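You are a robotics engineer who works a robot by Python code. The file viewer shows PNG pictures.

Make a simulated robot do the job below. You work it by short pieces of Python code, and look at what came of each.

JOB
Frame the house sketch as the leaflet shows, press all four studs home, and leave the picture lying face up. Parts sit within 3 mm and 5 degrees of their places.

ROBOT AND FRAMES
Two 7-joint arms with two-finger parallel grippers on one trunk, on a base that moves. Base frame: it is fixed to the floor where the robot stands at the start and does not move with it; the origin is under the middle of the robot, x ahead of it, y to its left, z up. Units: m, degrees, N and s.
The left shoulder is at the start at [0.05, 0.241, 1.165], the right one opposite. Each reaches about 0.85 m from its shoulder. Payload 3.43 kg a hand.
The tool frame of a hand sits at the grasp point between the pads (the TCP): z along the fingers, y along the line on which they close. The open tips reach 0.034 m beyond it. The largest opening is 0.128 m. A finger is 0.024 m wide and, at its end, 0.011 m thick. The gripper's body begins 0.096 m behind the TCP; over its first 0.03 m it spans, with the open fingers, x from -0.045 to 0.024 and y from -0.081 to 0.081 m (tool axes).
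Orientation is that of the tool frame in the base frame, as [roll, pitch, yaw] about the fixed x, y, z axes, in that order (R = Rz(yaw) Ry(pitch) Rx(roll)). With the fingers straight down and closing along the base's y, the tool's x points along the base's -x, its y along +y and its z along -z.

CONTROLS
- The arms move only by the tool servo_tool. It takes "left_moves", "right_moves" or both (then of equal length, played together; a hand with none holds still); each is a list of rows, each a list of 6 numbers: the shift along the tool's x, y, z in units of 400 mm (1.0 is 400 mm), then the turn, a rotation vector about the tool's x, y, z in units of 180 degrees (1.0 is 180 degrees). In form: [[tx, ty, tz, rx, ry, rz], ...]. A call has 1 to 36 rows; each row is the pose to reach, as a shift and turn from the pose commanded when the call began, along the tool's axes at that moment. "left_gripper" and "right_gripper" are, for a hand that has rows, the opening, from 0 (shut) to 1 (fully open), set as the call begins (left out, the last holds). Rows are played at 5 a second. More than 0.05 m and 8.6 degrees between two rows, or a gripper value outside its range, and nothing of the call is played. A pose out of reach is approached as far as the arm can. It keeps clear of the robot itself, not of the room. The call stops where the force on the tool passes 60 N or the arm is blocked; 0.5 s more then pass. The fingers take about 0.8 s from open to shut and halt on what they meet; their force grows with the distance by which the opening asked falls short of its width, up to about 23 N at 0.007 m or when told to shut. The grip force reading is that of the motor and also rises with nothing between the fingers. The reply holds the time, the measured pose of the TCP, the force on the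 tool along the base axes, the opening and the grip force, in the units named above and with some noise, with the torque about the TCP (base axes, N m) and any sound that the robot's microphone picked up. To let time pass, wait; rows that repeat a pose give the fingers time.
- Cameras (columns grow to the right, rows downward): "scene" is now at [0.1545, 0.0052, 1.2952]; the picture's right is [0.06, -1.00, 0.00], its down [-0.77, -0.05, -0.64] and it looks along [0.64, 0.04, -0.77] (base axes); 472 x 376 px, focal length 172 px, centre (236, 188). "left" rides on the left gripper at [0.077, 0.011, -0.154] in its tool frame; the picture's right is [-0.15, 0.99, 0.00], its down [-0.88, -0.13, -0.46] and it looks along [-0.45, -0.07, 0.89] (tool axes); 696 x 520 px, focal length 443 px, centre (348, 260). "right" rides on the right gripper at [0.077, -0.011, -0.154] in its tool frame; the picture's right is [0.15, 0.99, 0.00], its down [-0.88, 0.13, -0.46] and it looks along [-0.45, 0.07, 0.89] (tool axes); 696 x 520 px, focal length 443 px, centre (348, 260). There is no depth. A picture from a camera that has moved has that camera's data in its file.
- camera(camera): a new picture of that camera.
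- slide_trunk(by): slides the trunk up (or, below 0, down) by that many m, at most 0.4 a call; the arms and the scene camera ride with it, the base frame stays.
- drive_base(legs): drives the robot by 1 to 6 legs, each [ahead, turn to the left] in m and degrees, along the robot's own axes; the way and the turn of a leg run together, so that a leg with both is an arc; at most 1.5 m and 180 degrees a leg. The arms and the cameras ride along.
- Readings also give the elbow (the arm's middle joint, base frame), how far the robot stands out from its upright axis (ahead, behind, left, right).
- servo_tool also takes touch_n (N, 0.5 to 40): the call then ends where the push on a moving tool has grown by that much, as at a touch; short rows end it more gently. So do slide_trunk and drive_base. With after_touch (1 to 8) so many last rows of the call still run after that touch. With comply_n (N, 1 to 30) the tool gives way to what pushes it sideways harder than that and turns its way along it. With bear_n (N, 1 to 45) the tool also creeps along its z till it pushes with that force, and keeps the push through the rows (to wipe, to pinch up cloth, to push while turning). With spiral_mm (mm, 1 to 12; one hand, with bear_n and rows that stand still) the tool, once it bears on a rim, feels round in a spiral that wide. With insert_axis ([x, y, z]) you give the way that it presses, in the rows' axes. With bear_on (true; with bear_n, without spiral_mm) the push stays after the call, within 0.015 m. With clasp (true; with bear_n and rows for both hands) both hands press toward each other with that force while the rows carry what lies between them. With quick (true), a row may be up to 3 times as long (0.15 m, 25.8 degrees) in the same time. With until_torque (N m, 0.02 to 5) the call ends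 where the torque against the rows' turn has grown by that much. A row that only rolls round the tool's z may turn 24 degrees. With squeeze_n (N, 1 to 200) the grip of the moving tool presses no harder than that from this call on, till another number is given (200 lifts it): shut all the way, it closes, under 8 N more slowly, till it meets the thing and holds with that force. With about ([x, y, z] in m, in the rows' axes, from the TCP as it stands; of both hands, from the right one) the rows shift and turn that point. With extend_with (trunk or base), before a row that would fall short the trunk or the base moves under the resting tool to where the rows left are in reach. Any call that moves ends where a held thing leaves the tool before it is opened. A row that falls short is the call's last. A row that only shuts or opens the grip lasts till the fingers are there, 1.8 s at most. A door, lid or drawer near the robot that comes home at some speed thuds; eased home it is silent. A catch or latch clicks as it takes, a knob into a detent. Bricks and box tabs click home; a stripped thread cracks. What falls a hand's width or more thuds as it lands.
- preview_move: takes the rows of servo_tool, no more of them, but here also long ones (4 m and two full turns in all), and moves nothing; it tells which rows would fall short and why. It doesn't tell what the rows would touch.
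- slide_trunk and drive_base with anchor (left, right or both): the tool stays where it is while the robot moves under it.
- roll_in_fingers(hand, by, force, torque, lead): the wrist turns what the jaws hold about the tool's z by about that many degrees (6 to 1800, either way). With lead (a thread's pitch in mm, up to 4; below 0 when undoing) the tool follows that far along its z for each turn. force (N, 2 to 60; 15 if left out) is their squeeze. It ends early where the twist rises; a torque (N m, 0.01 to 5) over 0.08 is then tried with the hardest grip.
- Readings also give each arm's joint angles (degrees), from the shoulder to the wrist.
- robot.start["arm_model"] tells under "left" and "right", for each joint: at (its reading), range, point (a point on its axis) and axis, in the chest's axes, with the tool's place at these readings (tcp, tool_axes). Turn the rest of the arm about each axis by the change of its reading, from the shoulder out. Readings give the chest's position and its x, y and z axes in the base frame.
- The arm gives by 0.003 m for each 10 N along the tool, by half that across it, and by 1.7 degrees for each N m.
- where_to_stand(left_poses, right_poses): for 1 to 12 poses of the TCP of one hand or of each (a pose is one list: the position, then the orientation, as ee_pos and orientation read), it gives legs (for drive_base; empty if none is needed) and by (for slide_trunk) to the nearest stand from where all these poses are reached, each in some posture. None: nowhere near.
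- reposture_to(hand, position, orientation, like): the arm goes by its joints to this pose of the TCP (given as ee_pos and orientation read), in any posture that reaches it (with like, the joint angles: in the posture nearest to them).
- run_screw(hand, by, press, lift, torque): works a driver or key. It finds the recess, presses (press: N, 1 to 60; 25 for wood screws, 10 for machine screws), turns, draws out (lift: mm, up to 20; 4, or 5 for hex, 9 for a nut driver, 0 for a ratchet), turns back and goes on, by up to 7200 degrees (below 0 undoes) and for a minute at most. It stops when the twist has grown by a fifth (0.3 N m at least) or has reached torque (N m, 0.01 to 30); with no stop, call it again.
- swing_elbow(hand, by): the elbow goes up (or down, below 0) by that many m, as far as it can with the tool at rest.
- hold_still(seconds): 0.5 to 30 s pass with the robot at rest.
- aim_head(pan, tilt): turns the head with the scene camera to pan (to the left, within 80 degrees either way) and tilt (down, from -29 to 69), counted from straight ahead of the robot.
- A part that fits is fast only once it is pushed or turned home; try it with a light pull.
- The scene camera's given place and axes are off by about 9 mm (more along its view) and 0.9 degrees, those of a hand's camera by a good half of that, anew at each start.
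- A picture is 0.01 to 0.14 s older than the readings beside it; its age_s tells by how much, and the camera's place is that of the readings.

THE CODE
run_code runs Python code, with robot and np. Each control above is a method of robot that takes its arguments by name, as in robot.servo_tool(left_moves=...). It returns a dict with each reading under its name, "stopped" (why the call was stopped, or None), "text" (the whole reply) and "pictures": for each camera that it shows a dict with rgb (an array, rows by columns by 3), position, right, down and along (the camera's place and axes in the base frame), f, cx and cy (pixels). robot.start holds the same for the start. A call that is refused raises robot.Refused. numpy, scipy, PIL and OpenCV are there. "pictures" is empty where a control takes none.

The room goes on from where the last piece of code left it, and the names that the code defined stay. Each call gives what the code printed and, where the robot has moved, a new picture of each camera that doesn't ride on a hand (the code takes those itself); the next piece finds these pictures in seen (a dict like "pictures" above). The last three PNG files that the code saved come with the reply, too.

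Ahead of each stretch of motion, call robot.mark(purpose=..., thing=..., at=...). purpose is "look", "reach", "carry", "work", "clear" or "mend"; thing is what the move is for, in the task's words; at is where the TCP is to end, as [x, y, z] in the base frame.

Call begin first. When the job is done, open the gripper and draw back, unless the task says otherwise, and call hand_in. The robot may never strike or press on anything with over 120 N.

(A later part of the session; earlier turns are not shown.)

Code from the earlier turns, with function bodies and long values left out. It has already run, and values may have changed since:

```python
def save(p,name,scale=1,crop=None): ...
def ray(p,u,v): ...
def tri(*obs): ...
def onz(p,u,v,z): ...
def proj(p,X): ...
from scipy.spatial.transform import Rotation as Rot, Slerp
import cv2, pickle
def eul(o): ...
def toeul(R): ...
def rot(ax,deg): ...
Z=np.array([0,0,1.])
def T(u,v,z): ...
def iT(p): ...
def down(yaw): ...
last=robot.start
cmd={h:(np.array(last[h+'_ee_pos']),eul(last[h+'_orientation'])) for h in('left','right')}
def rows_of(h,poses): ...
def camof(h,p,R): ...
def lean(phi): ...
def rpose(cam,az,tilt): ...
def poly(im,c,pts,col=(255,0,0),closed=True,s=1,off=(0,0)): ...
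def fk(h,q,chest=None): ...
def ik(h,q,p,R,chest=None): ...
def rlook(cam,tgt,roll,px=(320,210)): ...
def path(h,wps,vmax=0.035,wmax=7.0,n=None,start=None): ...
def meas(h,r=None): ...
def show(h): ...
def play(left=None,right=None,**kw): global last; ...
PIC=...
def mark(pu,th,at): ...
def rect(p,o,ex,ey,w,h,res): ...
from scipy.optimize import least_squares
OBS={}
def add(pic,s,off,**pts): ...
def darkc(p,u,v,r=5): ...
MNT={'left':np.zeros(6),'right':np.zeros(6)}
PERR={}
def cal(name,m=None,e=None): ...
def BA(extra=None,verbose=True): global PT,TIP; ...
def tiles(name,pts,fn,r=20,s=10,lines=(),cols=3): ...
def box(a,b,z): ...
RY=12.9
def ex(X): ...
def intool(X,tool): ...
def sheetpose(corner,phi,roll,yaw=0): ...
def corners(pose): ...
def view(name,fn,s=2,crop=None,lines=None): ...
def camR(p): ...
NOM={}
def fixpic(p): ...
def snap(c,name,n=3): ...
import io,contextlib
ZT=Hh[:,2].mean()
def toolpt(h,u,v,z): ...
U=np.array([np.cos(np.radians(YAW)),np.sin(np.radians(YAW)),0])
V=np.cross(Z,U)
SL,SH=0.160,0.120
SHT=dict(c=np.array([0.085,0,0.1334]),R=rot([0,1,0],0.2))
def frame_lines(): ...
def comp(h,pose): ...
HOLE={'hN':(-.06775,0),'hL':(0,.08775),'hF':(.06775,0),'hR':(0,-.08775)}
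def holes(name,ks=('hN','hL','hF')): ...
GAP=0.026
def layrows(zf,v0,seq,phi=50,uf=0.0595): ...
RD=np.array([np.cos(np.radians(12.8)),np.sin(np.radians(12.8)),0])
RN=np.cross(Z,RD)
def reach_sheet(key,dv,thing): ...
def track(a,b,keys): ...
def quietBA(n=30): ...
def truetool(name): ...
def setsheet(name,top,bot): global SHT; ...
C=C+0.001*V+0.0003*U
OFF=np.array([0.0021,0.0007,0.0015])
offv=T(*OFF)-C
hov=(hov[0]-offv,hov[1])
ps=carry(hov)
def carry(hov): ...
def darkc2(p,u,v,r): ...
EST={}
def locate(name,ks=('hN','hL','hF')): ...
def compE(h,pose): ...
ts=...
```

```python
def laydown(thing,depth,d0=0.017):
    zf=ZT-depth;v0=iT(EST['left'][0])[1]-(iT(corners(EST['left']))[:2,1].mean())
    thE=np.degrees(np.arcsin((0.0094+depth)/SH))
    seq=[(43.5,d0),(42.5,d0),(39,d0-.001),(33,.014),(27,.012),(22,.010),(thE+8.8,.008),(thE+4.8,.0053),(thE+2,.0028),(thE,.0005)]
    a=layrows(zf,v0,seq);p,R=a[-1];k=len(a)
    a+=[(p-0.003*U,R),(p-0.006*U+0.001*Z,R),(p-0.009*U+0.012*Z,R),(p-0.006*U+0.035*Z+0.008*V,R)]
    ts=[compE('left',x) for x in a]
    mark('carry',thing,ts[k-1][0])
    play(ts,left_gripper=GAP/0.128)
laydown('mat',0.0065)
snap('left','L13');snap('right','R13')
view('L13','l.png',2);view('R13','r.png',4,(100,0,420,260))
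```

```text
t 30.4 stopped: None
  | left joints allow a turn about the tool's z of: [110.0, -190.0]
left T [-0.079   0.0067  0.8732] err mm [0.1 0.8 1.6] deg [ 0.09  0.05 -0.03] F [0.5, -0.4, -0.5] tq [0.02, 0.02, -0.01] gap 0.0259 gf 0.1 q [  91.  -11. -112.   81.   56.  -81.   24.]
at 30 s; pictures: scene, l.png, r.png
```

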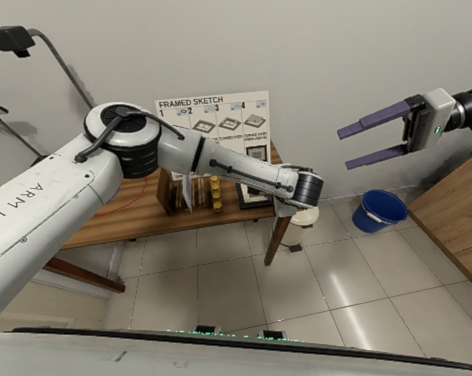

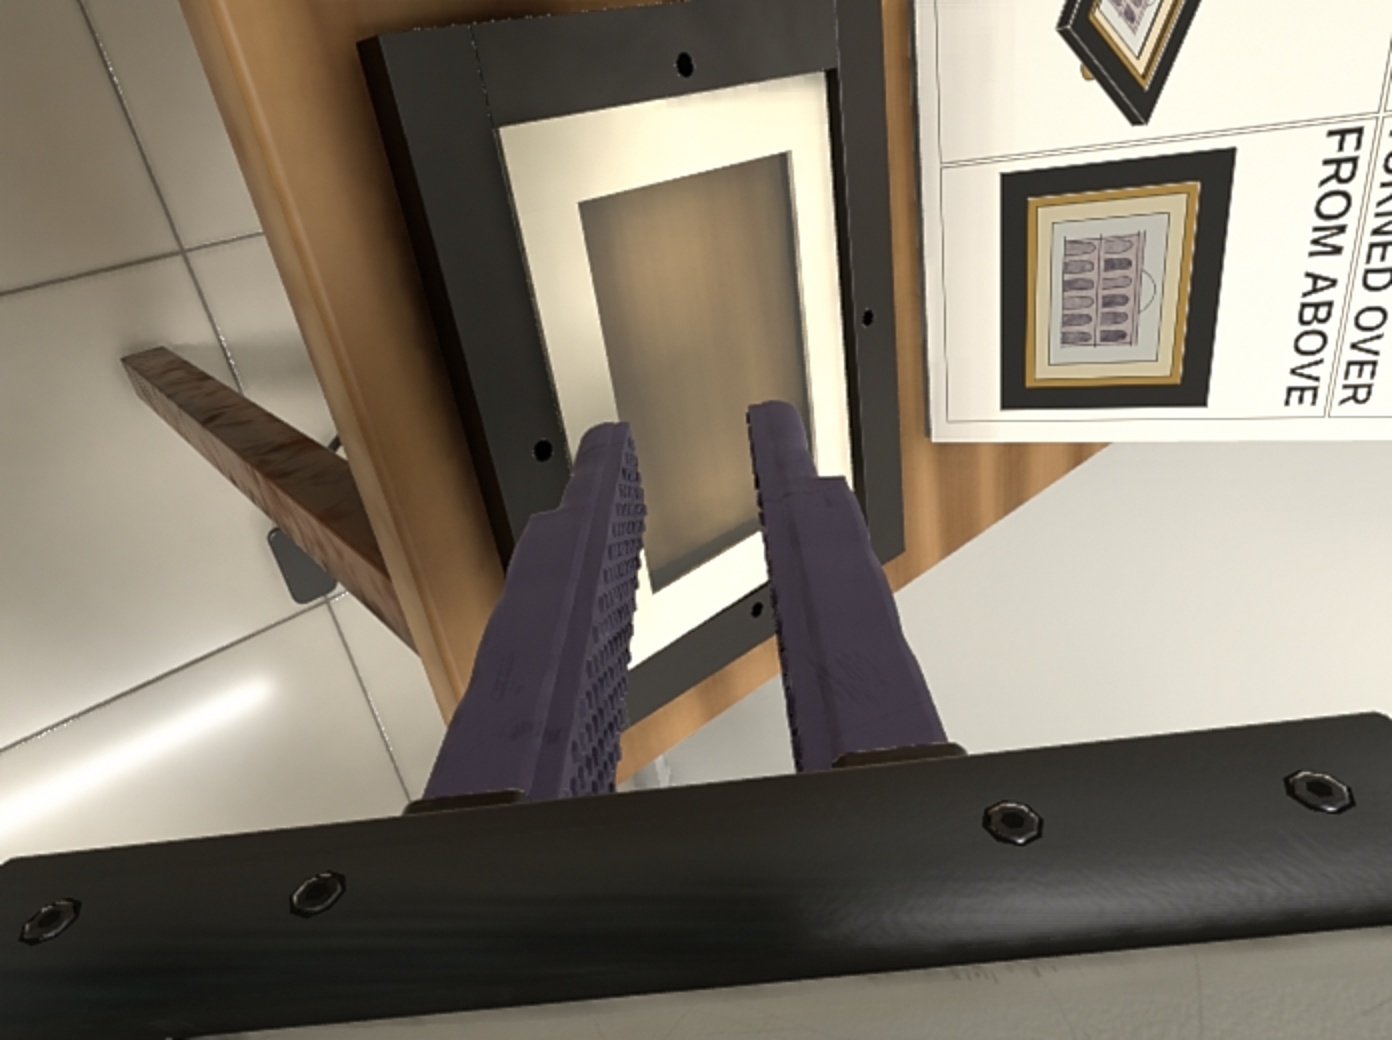

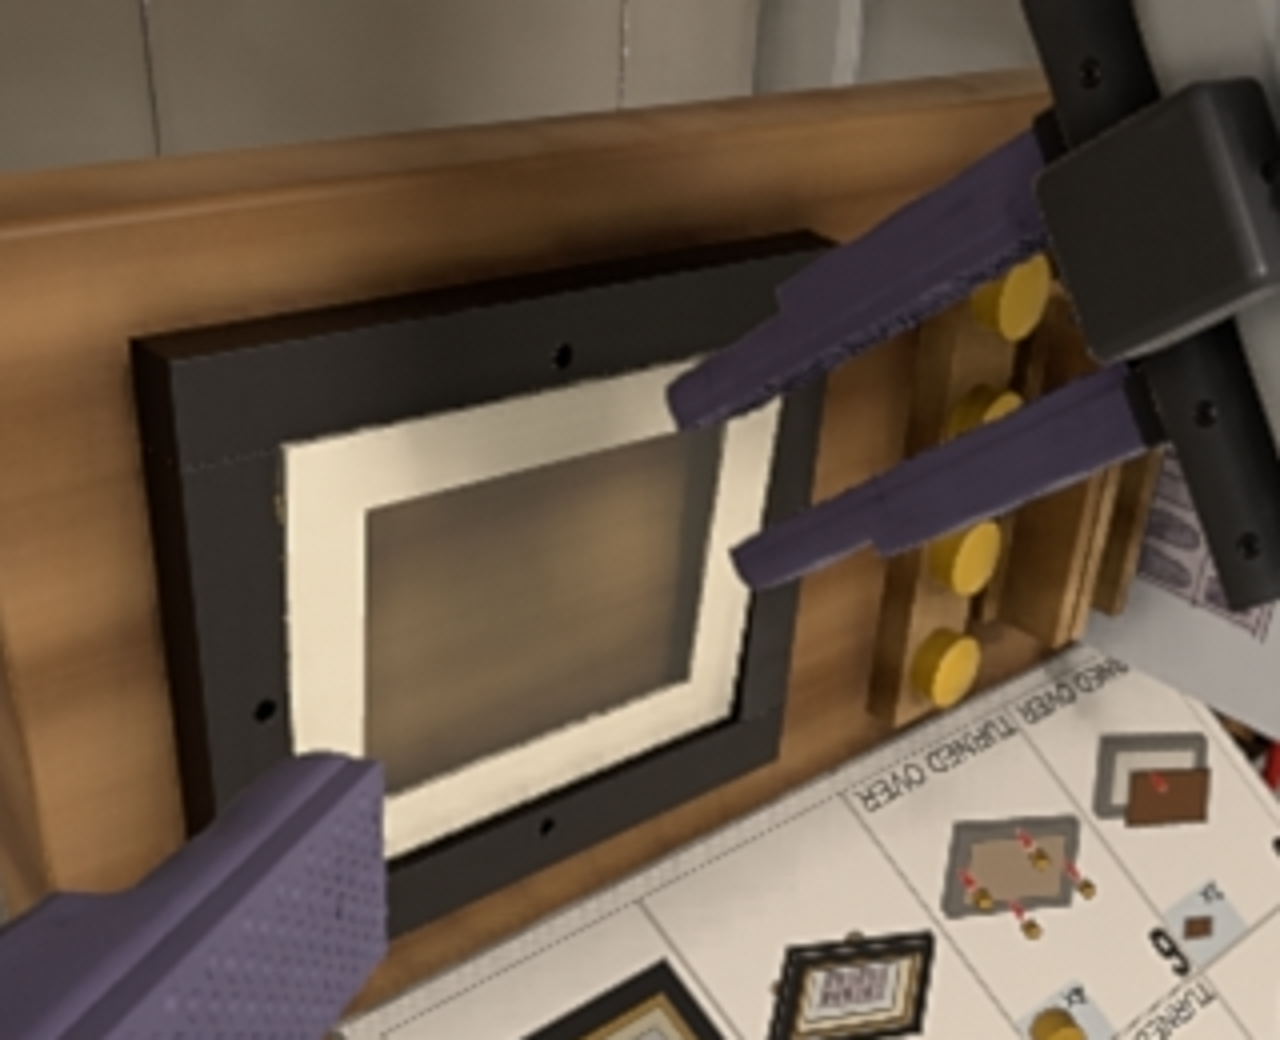

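```python
locate('L13',('hN','hL','hF','hR'));locate('R13',('hN','hF','hR'))
cl,cr=cal('L13'),cal('R13')
print('inner NR',tri((cl,653/2,593/2),(cr,100+366/4,511/4))[1],iT(tri((cl,653/2,593/2),(cr,100+366/4,511/4))[0]))
print('inner FL',iT(tri((cl,791/2,151/2),(cr,100+692/4,682/4))[0]))
print('outer FL',iT(tri((cl,825/2,71/2),(cr,100+731/4,716/4))[0]))
for z in (ZT+.002,ZT):print(iT(onz(cl,499/2,128/2,z)),iT(onz(cr,100+288/4,447/4,z)))
tiles('L13',[T(-.0606,.0806,ZT),T(.0606,.0806,ZT),T(-.0606,.01,ZT),T(-.03,-.0806,ZT),T(.0606,0,ZT),T(-.0606,.04,ZT)],'a.png',r=22,lines=frame_lines())
tiles('R13',[T(-.0606,-.0806,ZT),T(.0606,.0806,ZT),T(-.0606,.02,ZT),T(-.0,-.0806,ZT),T(.0606,0,ZT),T(-.03,.08,ZT)],'b.png',r=22,lines=frame_lines())
```

```text
L13 tool corr mm [ 1.3 -1.2 -0.7] frame yaw 0.41 res [-0.  -0.   0.1  0.1 -0.1 -0.  -0.  -0.1]
R13 tool corr mm [-2.2 -0.6 -0.4] frame yaw 0.39 res [-0.1 -0.1 -0.1  0.1  0.1 -0. ]
inner NR [0. 0.] [-0.0422 -0.0589  0.7943]
inner FL [0.0409 0.0598 0.79  ]
outer FL [0.0599 0.0802 0.7892]
[-0.0604  0.0807  0.7955] [-0.0616 -0.079   0.7955]
[-0.0593  0.0807  0.7935] [-0.0605 -0.0775  0.7935]
at 30 s; pictures: a.png, b.png
```

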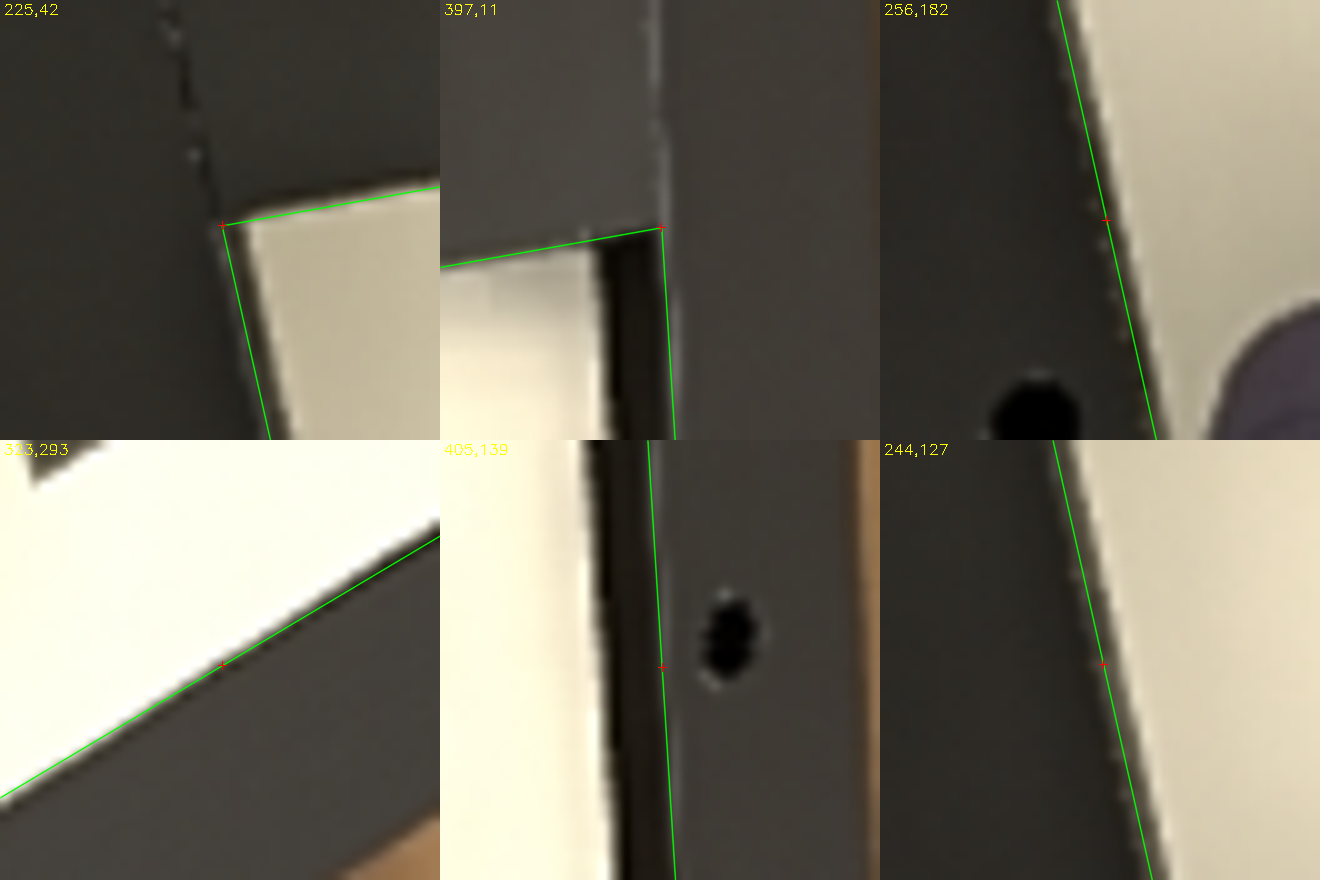

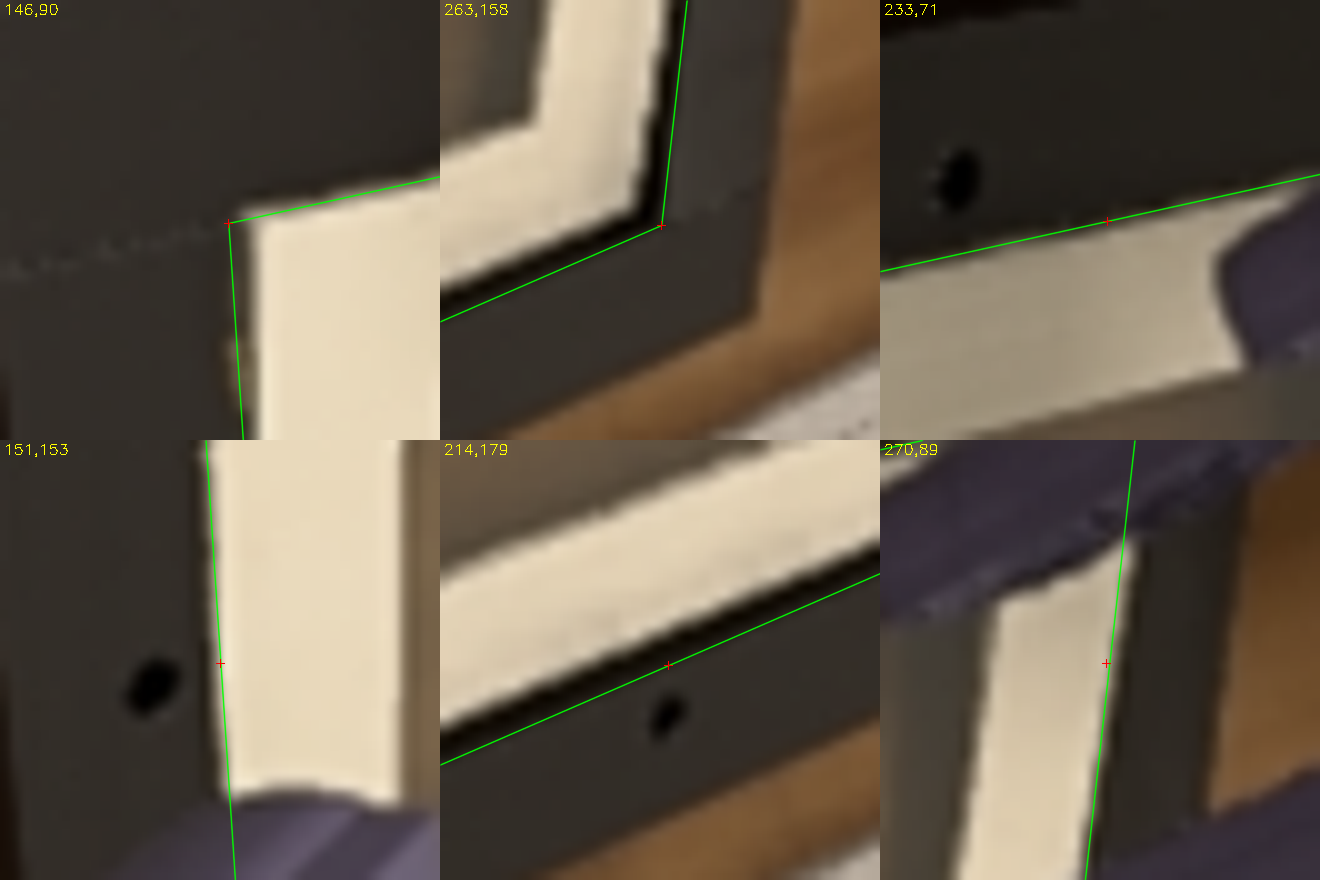

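```python
def tippose(u,v,z,phi=50):
    R=lean(phi);Q=T(u+0.007,v,z+0.0063)
    return Q-0.034*R[:,2]+GAP/2*R[:,1],R
a=compE('left',tippose(-0.067,-0.035,ZT+0.0065))
mark('mend','mat',a[0])
play(path('left',[a],vmax=0.02))
ts=[compE('left',tippose(-0.064+0.018*s,-0.035-0.002*s,ZT+0.0045-0.006*s)) for s in np.linspace(0,1,6)]
mark('mend','mat',ts[-1][0])
play(ts,touch_n=5)
snap('left','L14');snap('right','R14')
view('L14','l.png',2);view('R14','r.png',4,(100,0,420,260))
```

```text
t 32.2 stopped: None
  | left joints allow a turn about the tool's z of: [90.0, -50.0]
left T [-0.072  -0.0336  0.8405] err mm [1.3 1.1 0.7] deg [0.03 0.07 0.14] F [0.7, 0.0, -0.5] tq [-0.02, 0.01, 0.0] gap 0.0259 gf 0.0 q [ 70. -15. -94.  66.  32. -88.   8.]
Traceback (most recent call last):
  File "code31", line 10, in <module>
    play(ts,touch_n=5)
    ~~~~^^^^^^^^^^^^^^
  File "code9", line 30, in play
    last=robot.servo_tool(**a,**kw)
Refused: row 1 steps farther than a row can; nothing moved
at 32 s; pictures: scene
```

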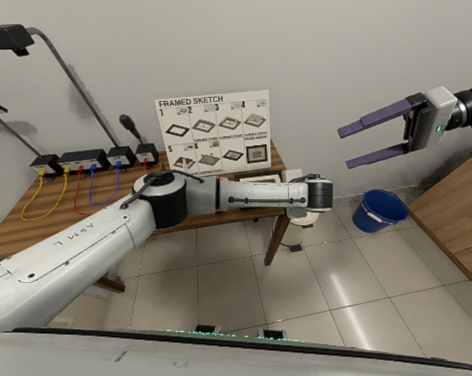

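```python
OFS={}
_locate=locate
def locate(name,ks=('hN','hL','hF')):
    e=_locate(name,ks);h=PIC[name]['hand'];OFS[h]=(cmd[h][0]-e[0],cmd[h][1]@e[1].T);return e
def compE(h,pose): return pose[0]+OFS[h][0],OFS[h][1]@pose[1]
print(last['left_elbow'],last['chest position'])
snap('left','L14');snap('right','R14')
view('L14','l.png',2,lines=frame_lines());view('R14','r.png',4,(100,0,420,260))
e=locate('L14',('hN','hF'));print(iT(e[0]),iT(tippose(-0.067,-0.035,ZT+0.0065)[0]))
```

```text
[0.3249, 0.142, 1.0611] [0.0008, 0.0002, 1.1643]
L14 tool corr mm [ 0.1  0.2 -0.4] frame yaw 0.43 res [ 0.  -0.  -0.1  0. ]
[-0.0719 -0.0334  0.8401] [-0.0719 -0.035   0.8407]
at 32 s; pictures: l.png, r.png
```

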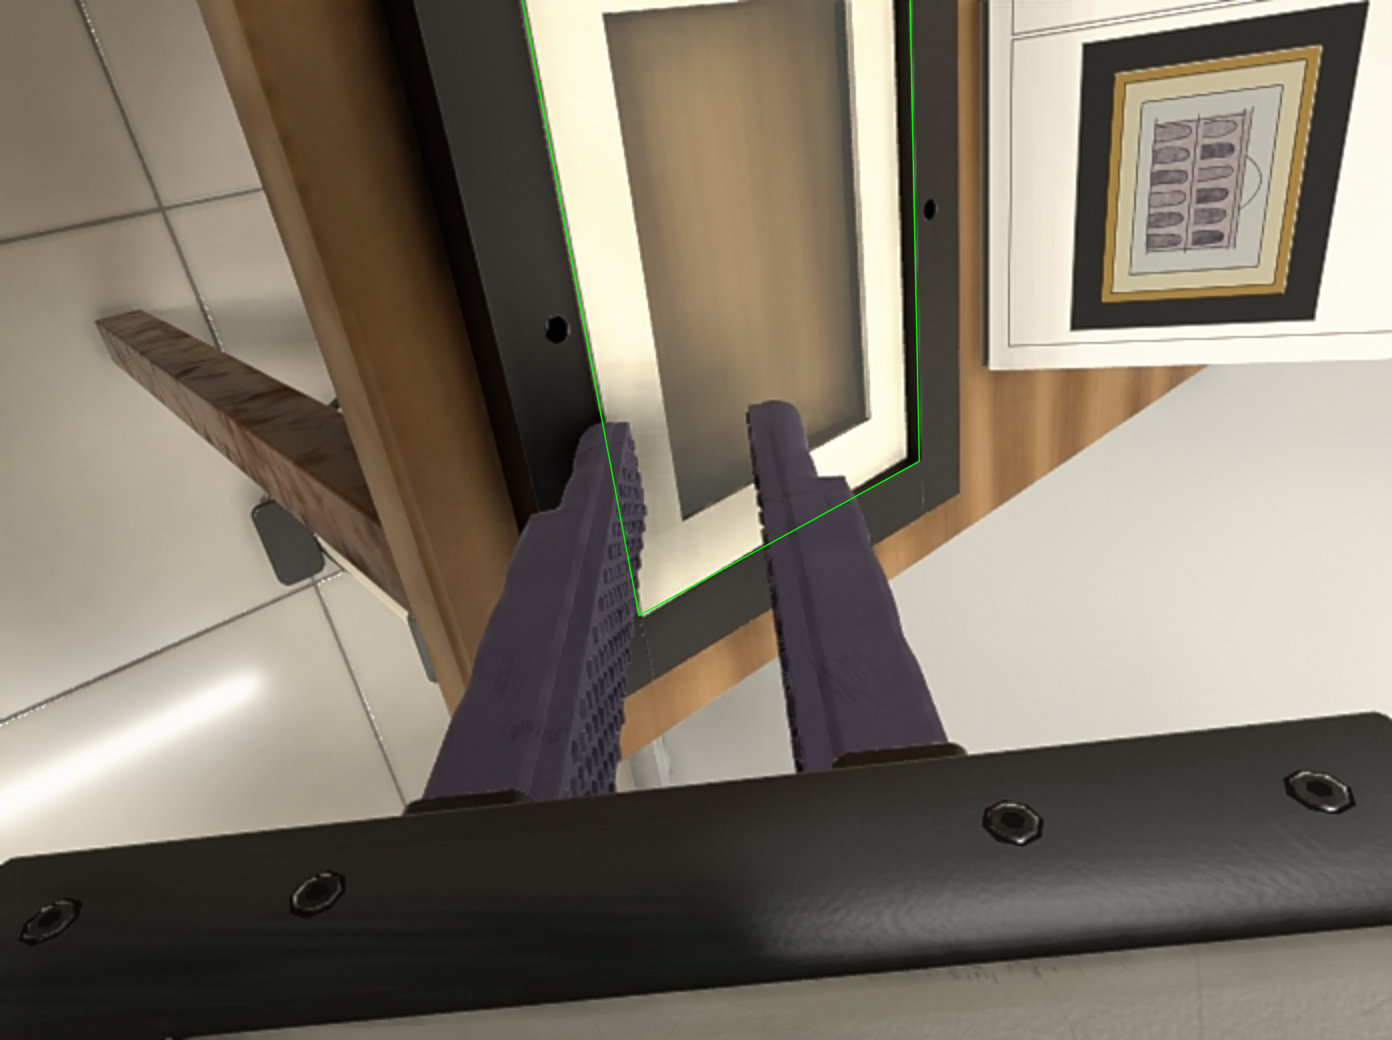

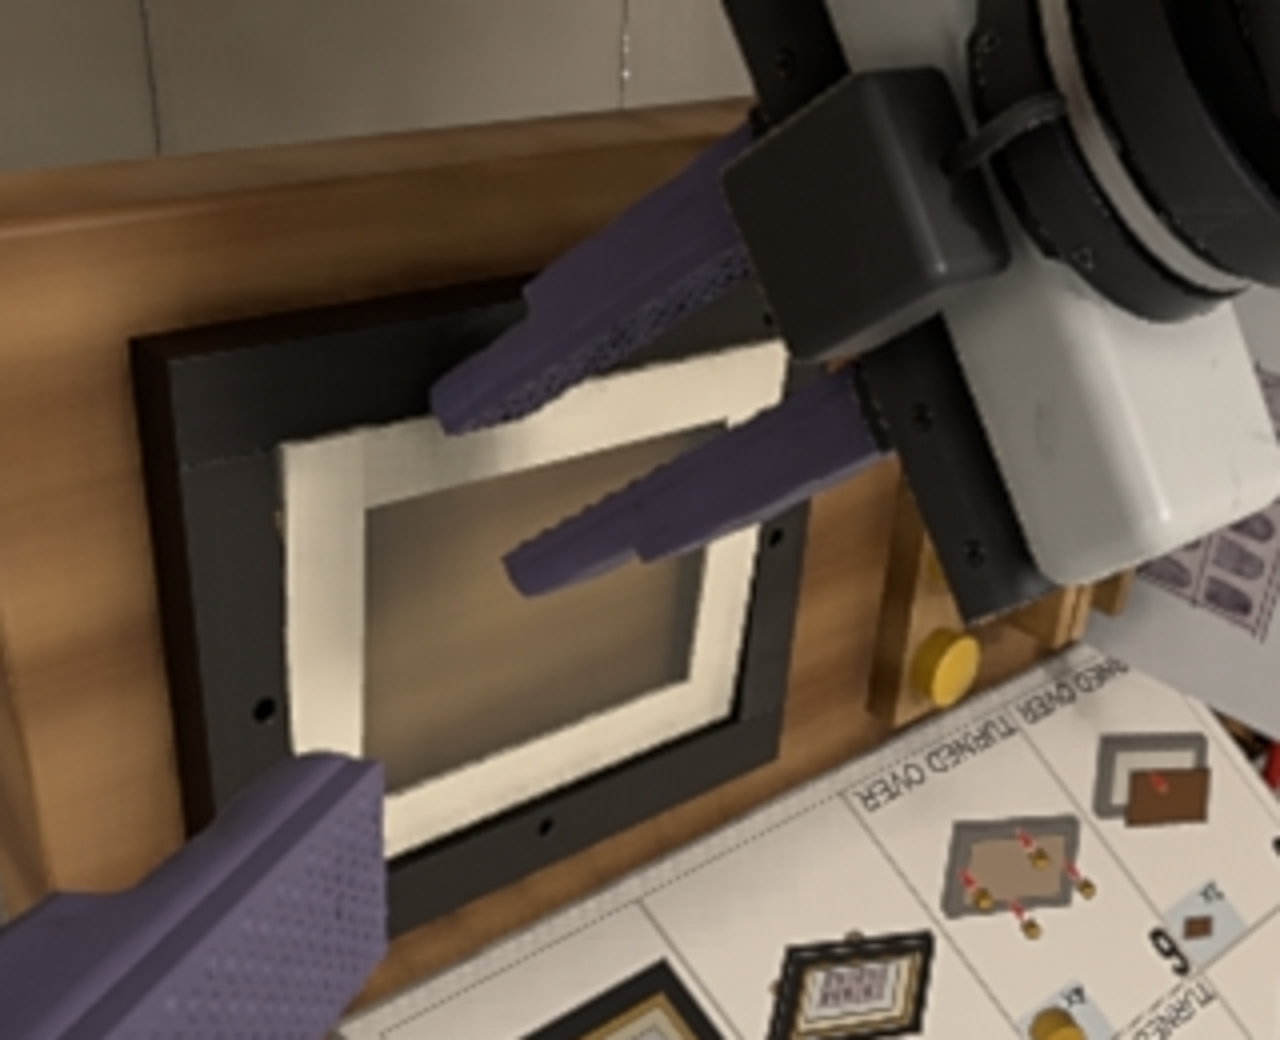

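```python
ts=[compE('left',tippose(-0.064+0.016*s,-0.0335-0.002*s,ZT+0.004-0.0055*s)) for s in np.linspace(0,1,6)]
mark('mend','mat',ts[-1][0])
play(ts,touch_n=5)
snap('left','L15');snap('right','R15')
view('L15','l.png',2);view('R15','r.png',4,(100,0,420,260))
```

```text
t 33.5 stopped: stopped in row 4 (left hand): the force on the tool changed by as much as was asked; the commanded pose now lies on the row's line, as far along as the tool got
  | left joints allow a turn about the tool's z of: [80.0, -40.0]
  | stopped in row 4 (left hand): the force on the tool changed by as much as was asked; the commanded pose now lies on the row's line, as far along as the tool got
left T [-0.0663 -0.0353  0.8365] err mm [-12.    1.5   4.1] deg [-0.08 -0.17  0.17] F [-0.3, 0.3, -0.4] tq [-0.02, 0.0, -0.03] gap 0.0259 gf 0.1 q [ 70. -16. -94.  64.  32. -87.   8.]
at 34 s; pictures: scene, l.png, r.png
```

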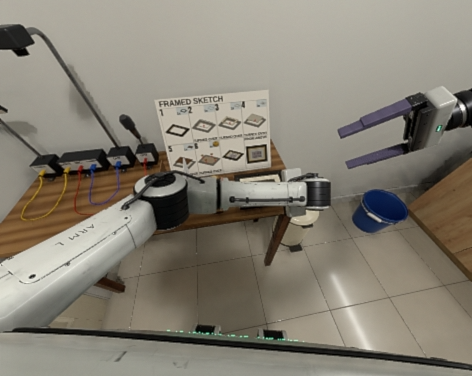

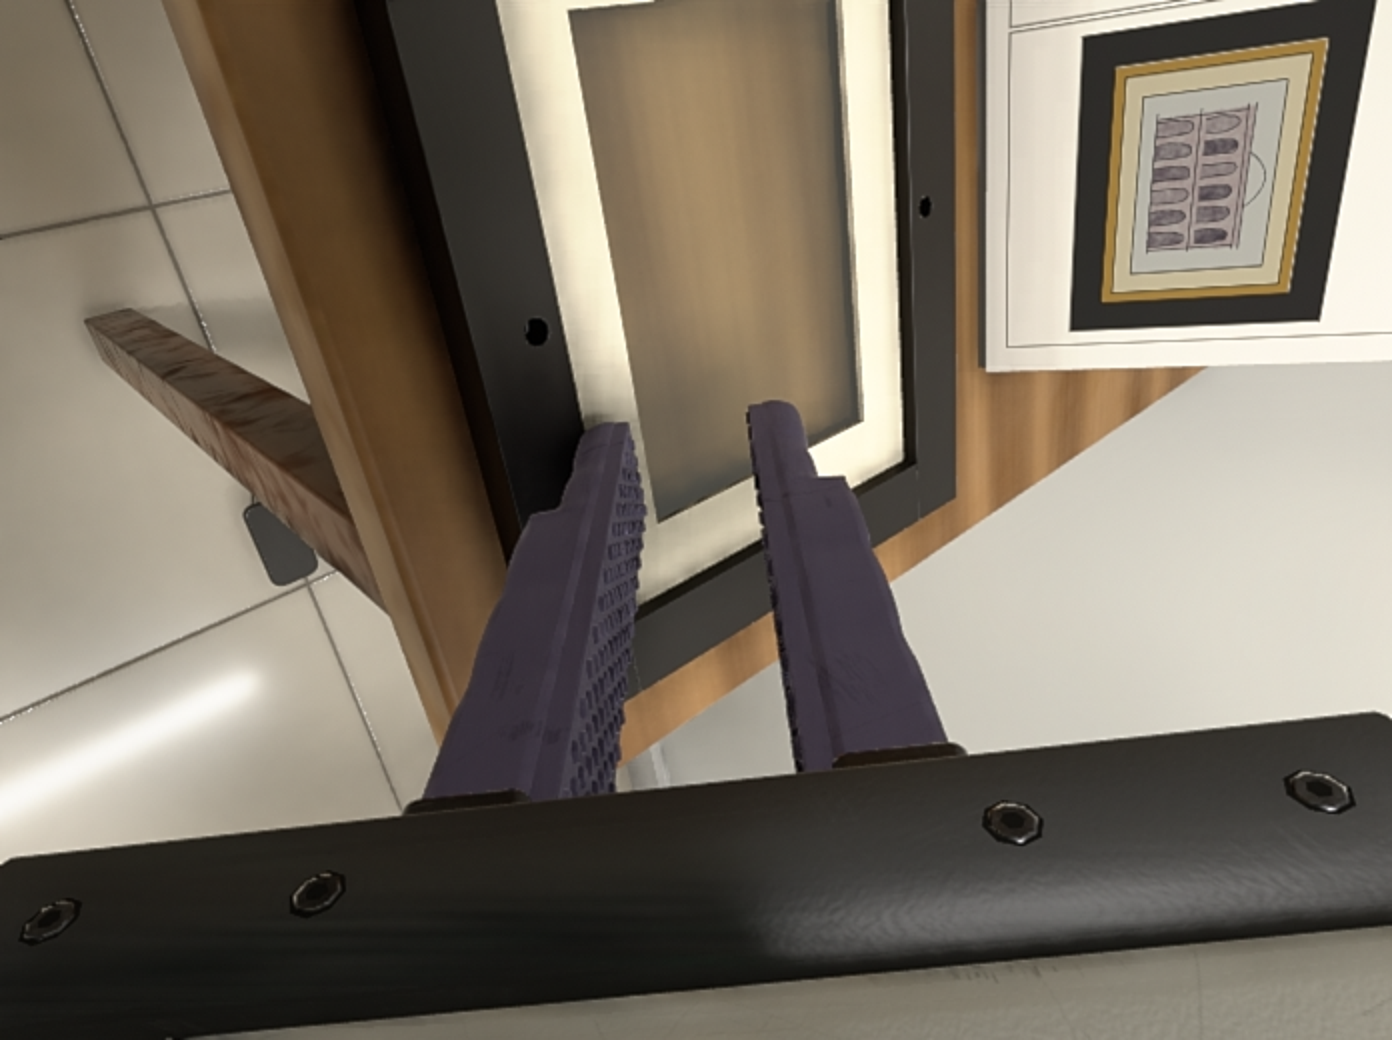

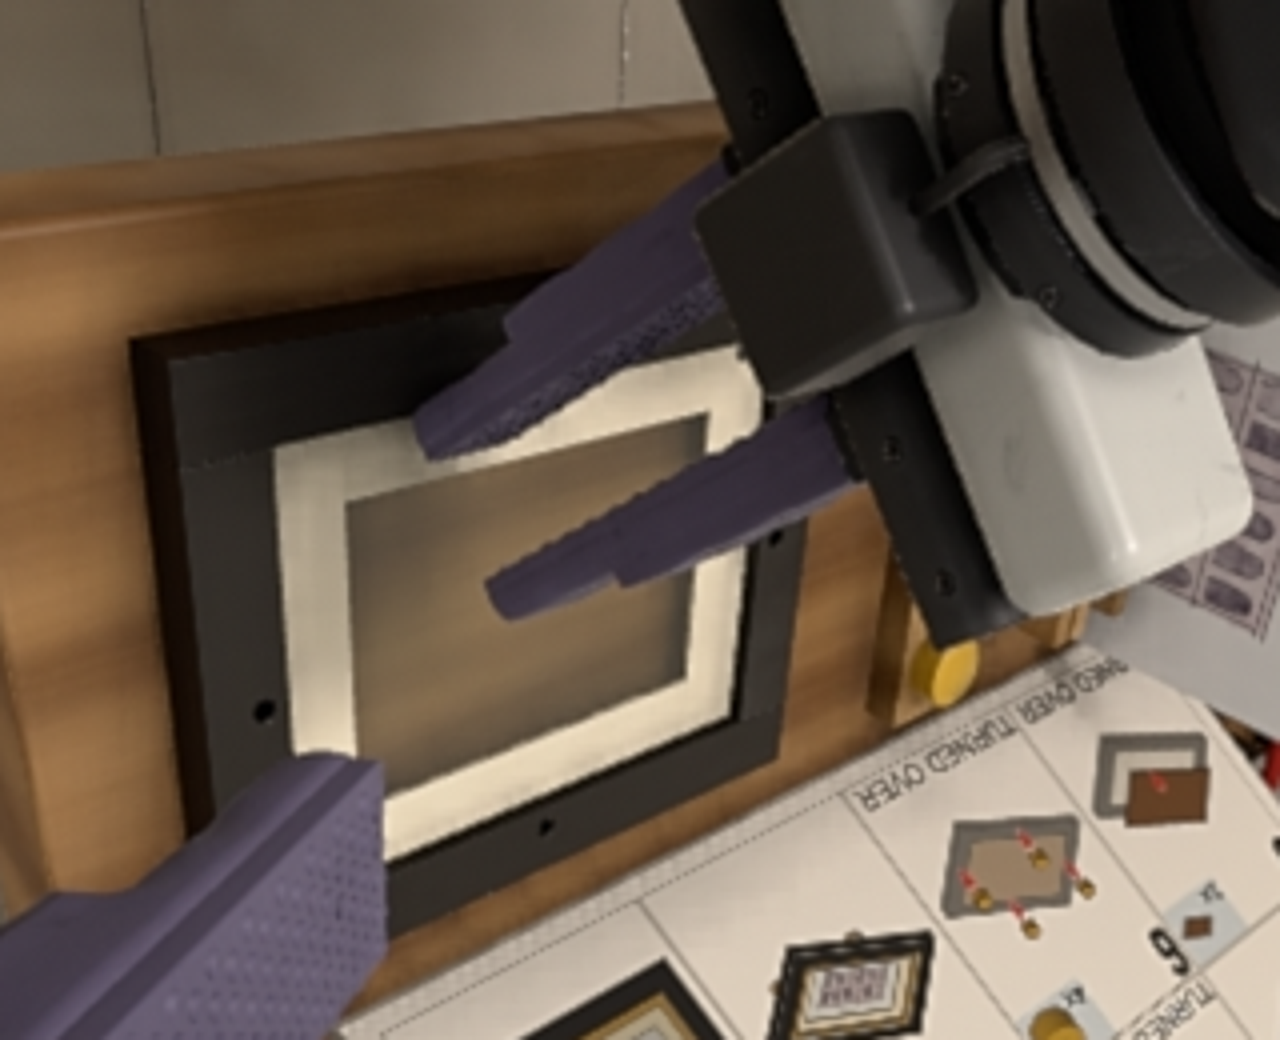

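```python
locate('L15',('hN','hF'));locate('R15',('hF','hR'))
print('mat inner NR',iT(tri((cal('L15'),657/2,522/2),(cal('R15'),100+346/4,503/4))[0]))
def reach_sheet(key,dv,thing,off):
    X=PT[key]+0.0805*RD+dv*RN;X[2]=0.9228
    g=(X-(T(*off)-C),down(RY));u,v,z=iT(g[0]);p,R=cmd['left']
    w=[(T(-0.055,0.06,0.95),rot(V,-25)@down(RY-68)),(T(u-0.004,v-0.025,0.99),down(RY-6)),(g[0]+0.04*Z,g[1]),g]
    if p[2]<0.86: w=[(p+0.03*Z+0.006*V,R)]+w
    ps=path('left',w,vmax=0.035)
    ps=ps[:-1]+[((ps[-2][0]+3*g[0])/4,g[1]),g] if np.linalg.norm(ps[-2][0]-g[0])>0.008 else ps
    t=robot.preview_move(left_moves=rows_of('left',ps))['text'];assert t.startswith('every'),t
    mark('reach',thing,X);play(ps);print('want',iT(X));return X
X=reach_sheet('skN',-0.002,'house sketch',(0.0014,0.0012,0))
snap('left','L16');view('L16','l.png',2)
```

```text
L15 tool corr mm [ 1.4  0.  -0.3] frame yaw 0.38 res [ 0.1 -0.  -0.1  0. ]
R15 tool corr mm [-2.3 -0.3 -0.4] frame yaw 0.43 res [-0.  0. -0. -0.]
mat inner NR [-0.042  -0.0593  0.7883]
t 37.8 stopped: None
  | left joints allow a turn about the tool's z of: [230.0, -110.0]
left T [0.0043 0.2762 0.9231] err mm [0.5 0.8 0.3] deg [-0.14  0.17  0.  ] F [0.2, -0.2, -0.6] tq [0.0, 0.0, 0.02] gap 0.0259 gf 0.1 q [ 80.  33. -75.  80.  80. -98.  58.]
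want [0.0052 0.2766 0.9228]
at 38 s; pictures: scene, l.png
```

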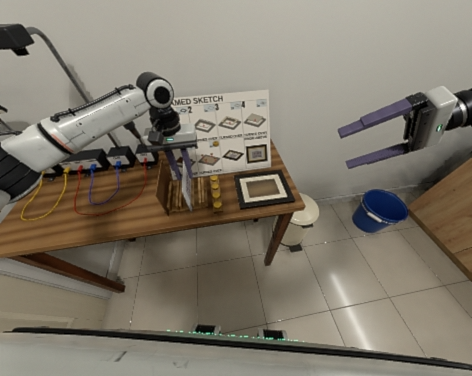

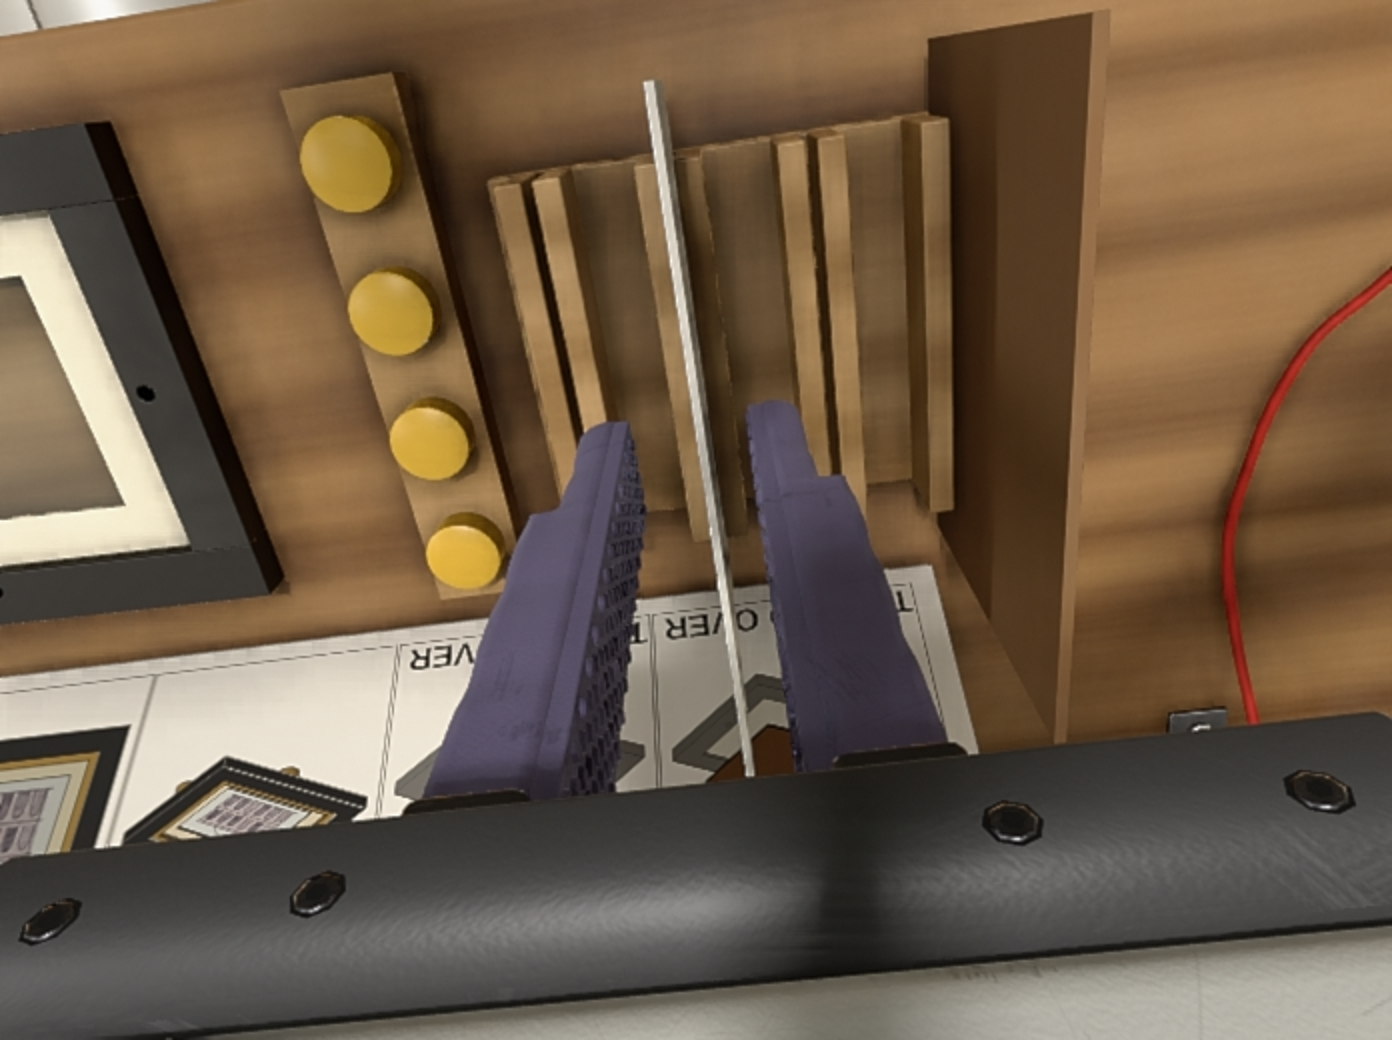

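```python
p,R=cmd['left'];play([(p+0.0005*V+0.0005*U,R)],left_gripper=0.0)
snap('left','L17');tiles('L17',[(320,40)],'a.png',r=22,cols=1,s=14)
add('L16',2,(0,0),hoR=(281,92),hoL=(393,73),skN=(649,82),s1=(347,164),s2=(391,313),s3=(429,443),s4=(464,557),bkN=(1101,11))
track('L16','L17',['hoR','hoL','bkN','s3'])
quietBA()
print({k:(np.r_[v[:3]*1000,np.degrees(v[3:])]).round(2) for k,v in PERR.items() if k in('L16','L17')})
```

```text
t 38.6 stopped: None
  | left joints allow a turn about the tool's z of: [230.0, -110.0]
left T [0.0056 0.2761 0.9234] err mm [1.3 0.1 0.6] deg [-0.16  0.27  0.  ] F [0.1, -0.3, 0.1] tq [0.0, 0.0, 0.0] gap 0.0009 gf 23.2 q [ 80.  33. -75.  79.  80. -98.  58.]
[[-2.0, -1.899999976158142], [-1.7000000476837158, -1.899999976158142], [-2.0, -3.5999999046325684], [2.299999952316284, 0.10000000149011612]]
  res L3 iFL [ 1.  -0.3]
  res L17 s3 [-3.3 -1.3]
cost 77.02237441762367 tip [0.0111 0.001  0.0338]
left [ 3.8 -0.2 -4.4] [-0.21  0.15 -0.47] sd [0.7 0.5 0.8]
right [ 3.5  3.3 -2.3] [-0.37  0.63  0.38] sd [0.7 0.7 1.1]
{'L16': array([ 0.34, -0.25, -0.15, -0.01, -0.03,  0.01]), 'L17': array([ 0.15,  0.24, -0.14,  0.05, -0.01, -0.04])}
at 39 s; pictures: scene, a.png
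```

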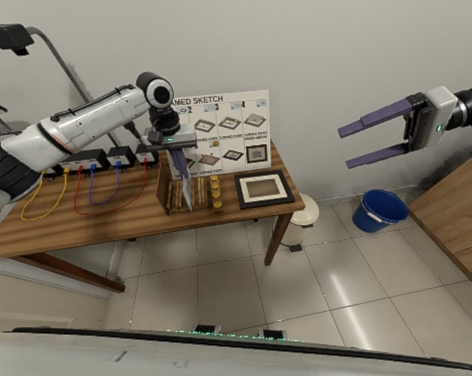

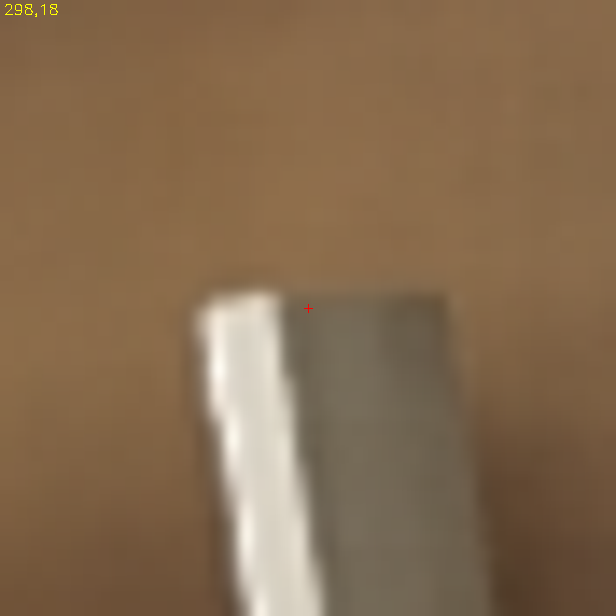

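```python
del OBS[('L17','s3')]
setsheet('L17',(298+238/14,18+298/14),(298+447/14-1.6,18+295/14))
# the frame has crept a little: take its present place as the axes
YAW=11.9;U=np.array([np.cos(np.radians(YAW)),np.sin(np.radians(YAW)),0]);V=np.cross(Z,U);C=C+0.0005*V
def carry(hov):
    p,R=cmd['left'];u,v,z=iT(p)
    w=[(p+0.03*Z,R),(p+0.06*Z,R),(T(u-0.004,v-0.05,z+0.08),down(RY-12)),(T(-0.02,0.08,0.985),rot(V,-20)@down(RY-62)),(hov[0]+0.022*Z,hov[1]),hov]
    return path('left',w,vmax=0.028)
hov=sheetpose((0.054,0.0775,ZT+0.006),50,2.0)
ps=carry(hov)
print(np.array([iT(corners(a)[:2]).round(3).ravel() for a in ps]))
t=robot.preview_move(left_moves=rows_of('left',ps))['text'];assert t.startswith('every'),t
mark('carry','house sketch',hov[0]);play(ps)
snap('left','L18');print(iT(corners(locate('L18'))))
view('L18','l.png',6,(190,0,400,170))
```

```text
[ 0.0809 -0.0002  0.0139] [ 0.08   -0.0001  0.1339]
[[-0.074  0.274  0.801  0.086  0.277  0.802]
 [-0.074  0.274  0.825  0.086  0.277  0.826]
 [-0.074  0.273  0.852  0.086  0.275  0.853]
 [-0.075  0.257  0.864  0.084  0.244  0.866]
 [-0.076  0.24   0.869  0.081  0.208  0.87 ]
 [-0.075  0.226  0.868  0.077  0.177  0.871]
 [-0.07   0.215  0.865  0.075  0.148  0.871]
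 [-0.063  0.205  0.861  0.073  0.122  0.873]
 [-0.054  0.195  0.857  0.072  0.098  0.874]
 [-0.044  0.185  0.853  0.07   0.074  0.874]
 [-0.033  0.174  0.85   0.068  0.052  0.875]
 [-0.021  0.162  0.848  0.065  0.029  0.875]
 [-0.009  0.148  0.846  0.061  0.007  0.873]
 [ 0.004  0.135  0.844  0.058 -0.014  0.87 ]
 [ 0.017  0.122  0.844  0.056 -0.032  0.866]
 [ 0.03   0.108  0.842  0.054 -0.049  0.86 ]
 [ 0.042  0.093  0.84   0.052 -0.066  0.851]
 [ 0.053  0.079  0.829  0.051 -0.081  0.834]
 [ 0.054  0.077  0.809  0.05  -0.082  0.813]
 [ 0.054  0.077  0.8    0.05  -0.082  0.804]]
t 43.2 stopped: None
  | left joints allow a turn about the tool's z of: [190.0, -190.0]
left T [-0.0321  0.0017  0.9029] err mm [ 1.2  0.5 -0.9] deg [ 0.1   0.03 -0.29] F [0.5, 0.2, 0.7] tq [-0.01, 0.04, -0.01] gap 0.0009 gf 22.8 q [  86.   -6. -101.   76.   48.  -83.   10.]
L18 tool corr mm [0.5 0.  0.5] frame yaw -0.05 res [-0.   0.1  0.1 -0.1 -0.1 -0.1]
[[ 0.0559  0.0777  0.7991]
 [ 0.0516 -0.0822  0.8033]
 [-0.0254 -0.0777  0.8953]
 [-0.021   0.0822  0.8911]]
at 43 s; pictures: scene, l.png
```

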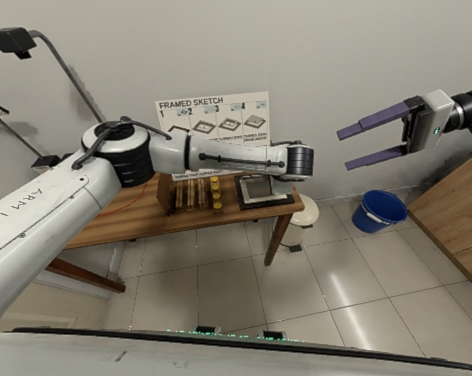

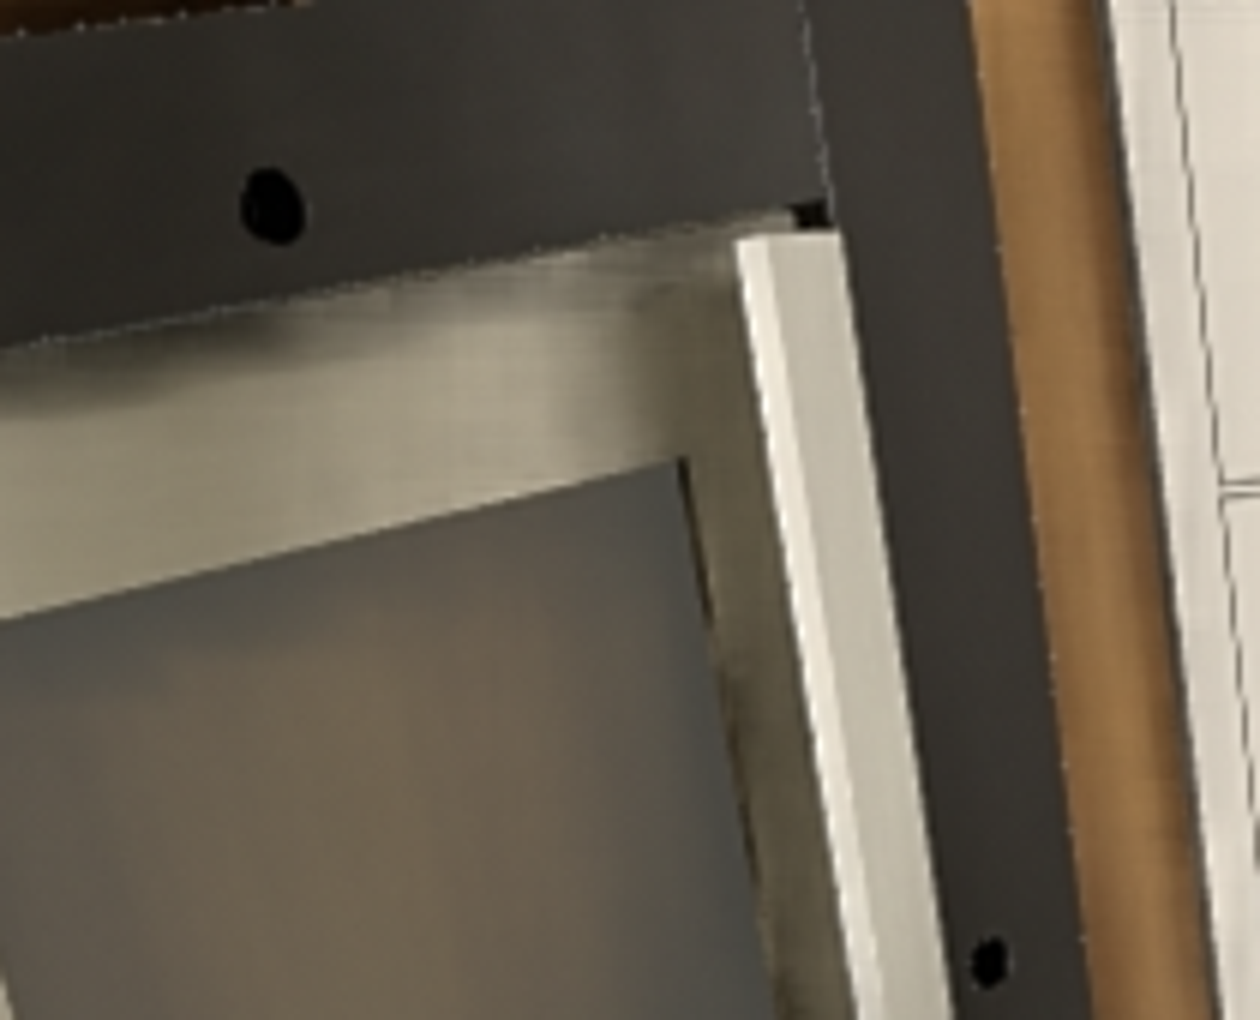

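```python
ts=[compE('left',sheetpose(*a)) for a in[((0.0555,0.0779,ZT+0.0015),50,2),((0.0555,0.0785,ZT-0.0016),50,2),((0.056,0.0803,ZT-0.0022),50,1.9),((0.0568,0.0804,ZT-0.0027),50,0.9),((0.058,0.0802,ZT-0.0032),50,0),((0.0598,0.0798,ZT-0.0035),50,0)]]
mark('carry','house sketch',ts[-1][0])
play(ts,touch_n=3)
snap('left','L19');print(iT(corners(locate('L19'))))
view('L19','l.png',6,(190,0,400,170))
```

```text
t 45.0 stopped: None
  | left joints allow a turn about the tool's z of: [190.0, -190.0]
left T [-0.026  -0.0011  0.8914] err mm [ 1.5  0.7 -1.1] deg [ 0.27  0.24 -0.16] F [-1.0, 0.1, 0.6] tq [-0.05, 0.06, -0.03] gap 0.0009 gf 22.9 q [  84.   -9. -102.   70.   48.  -83.    9.]
L19 tool corr mm [ 0.7 -0.5  0.3] frame yaw 0.14 res [-0.1  0.1  0.1  0.  -0.  -0.1]
[[ 0.0603  0.0798  0.7899]
 [ 0.0602 -0.0802  0.7891]
 [-0.0169 -0.0806  0.8811]
 [-0.0168  0.0794  0.8819]]
at 45 s; pictures: scene, l.png
```

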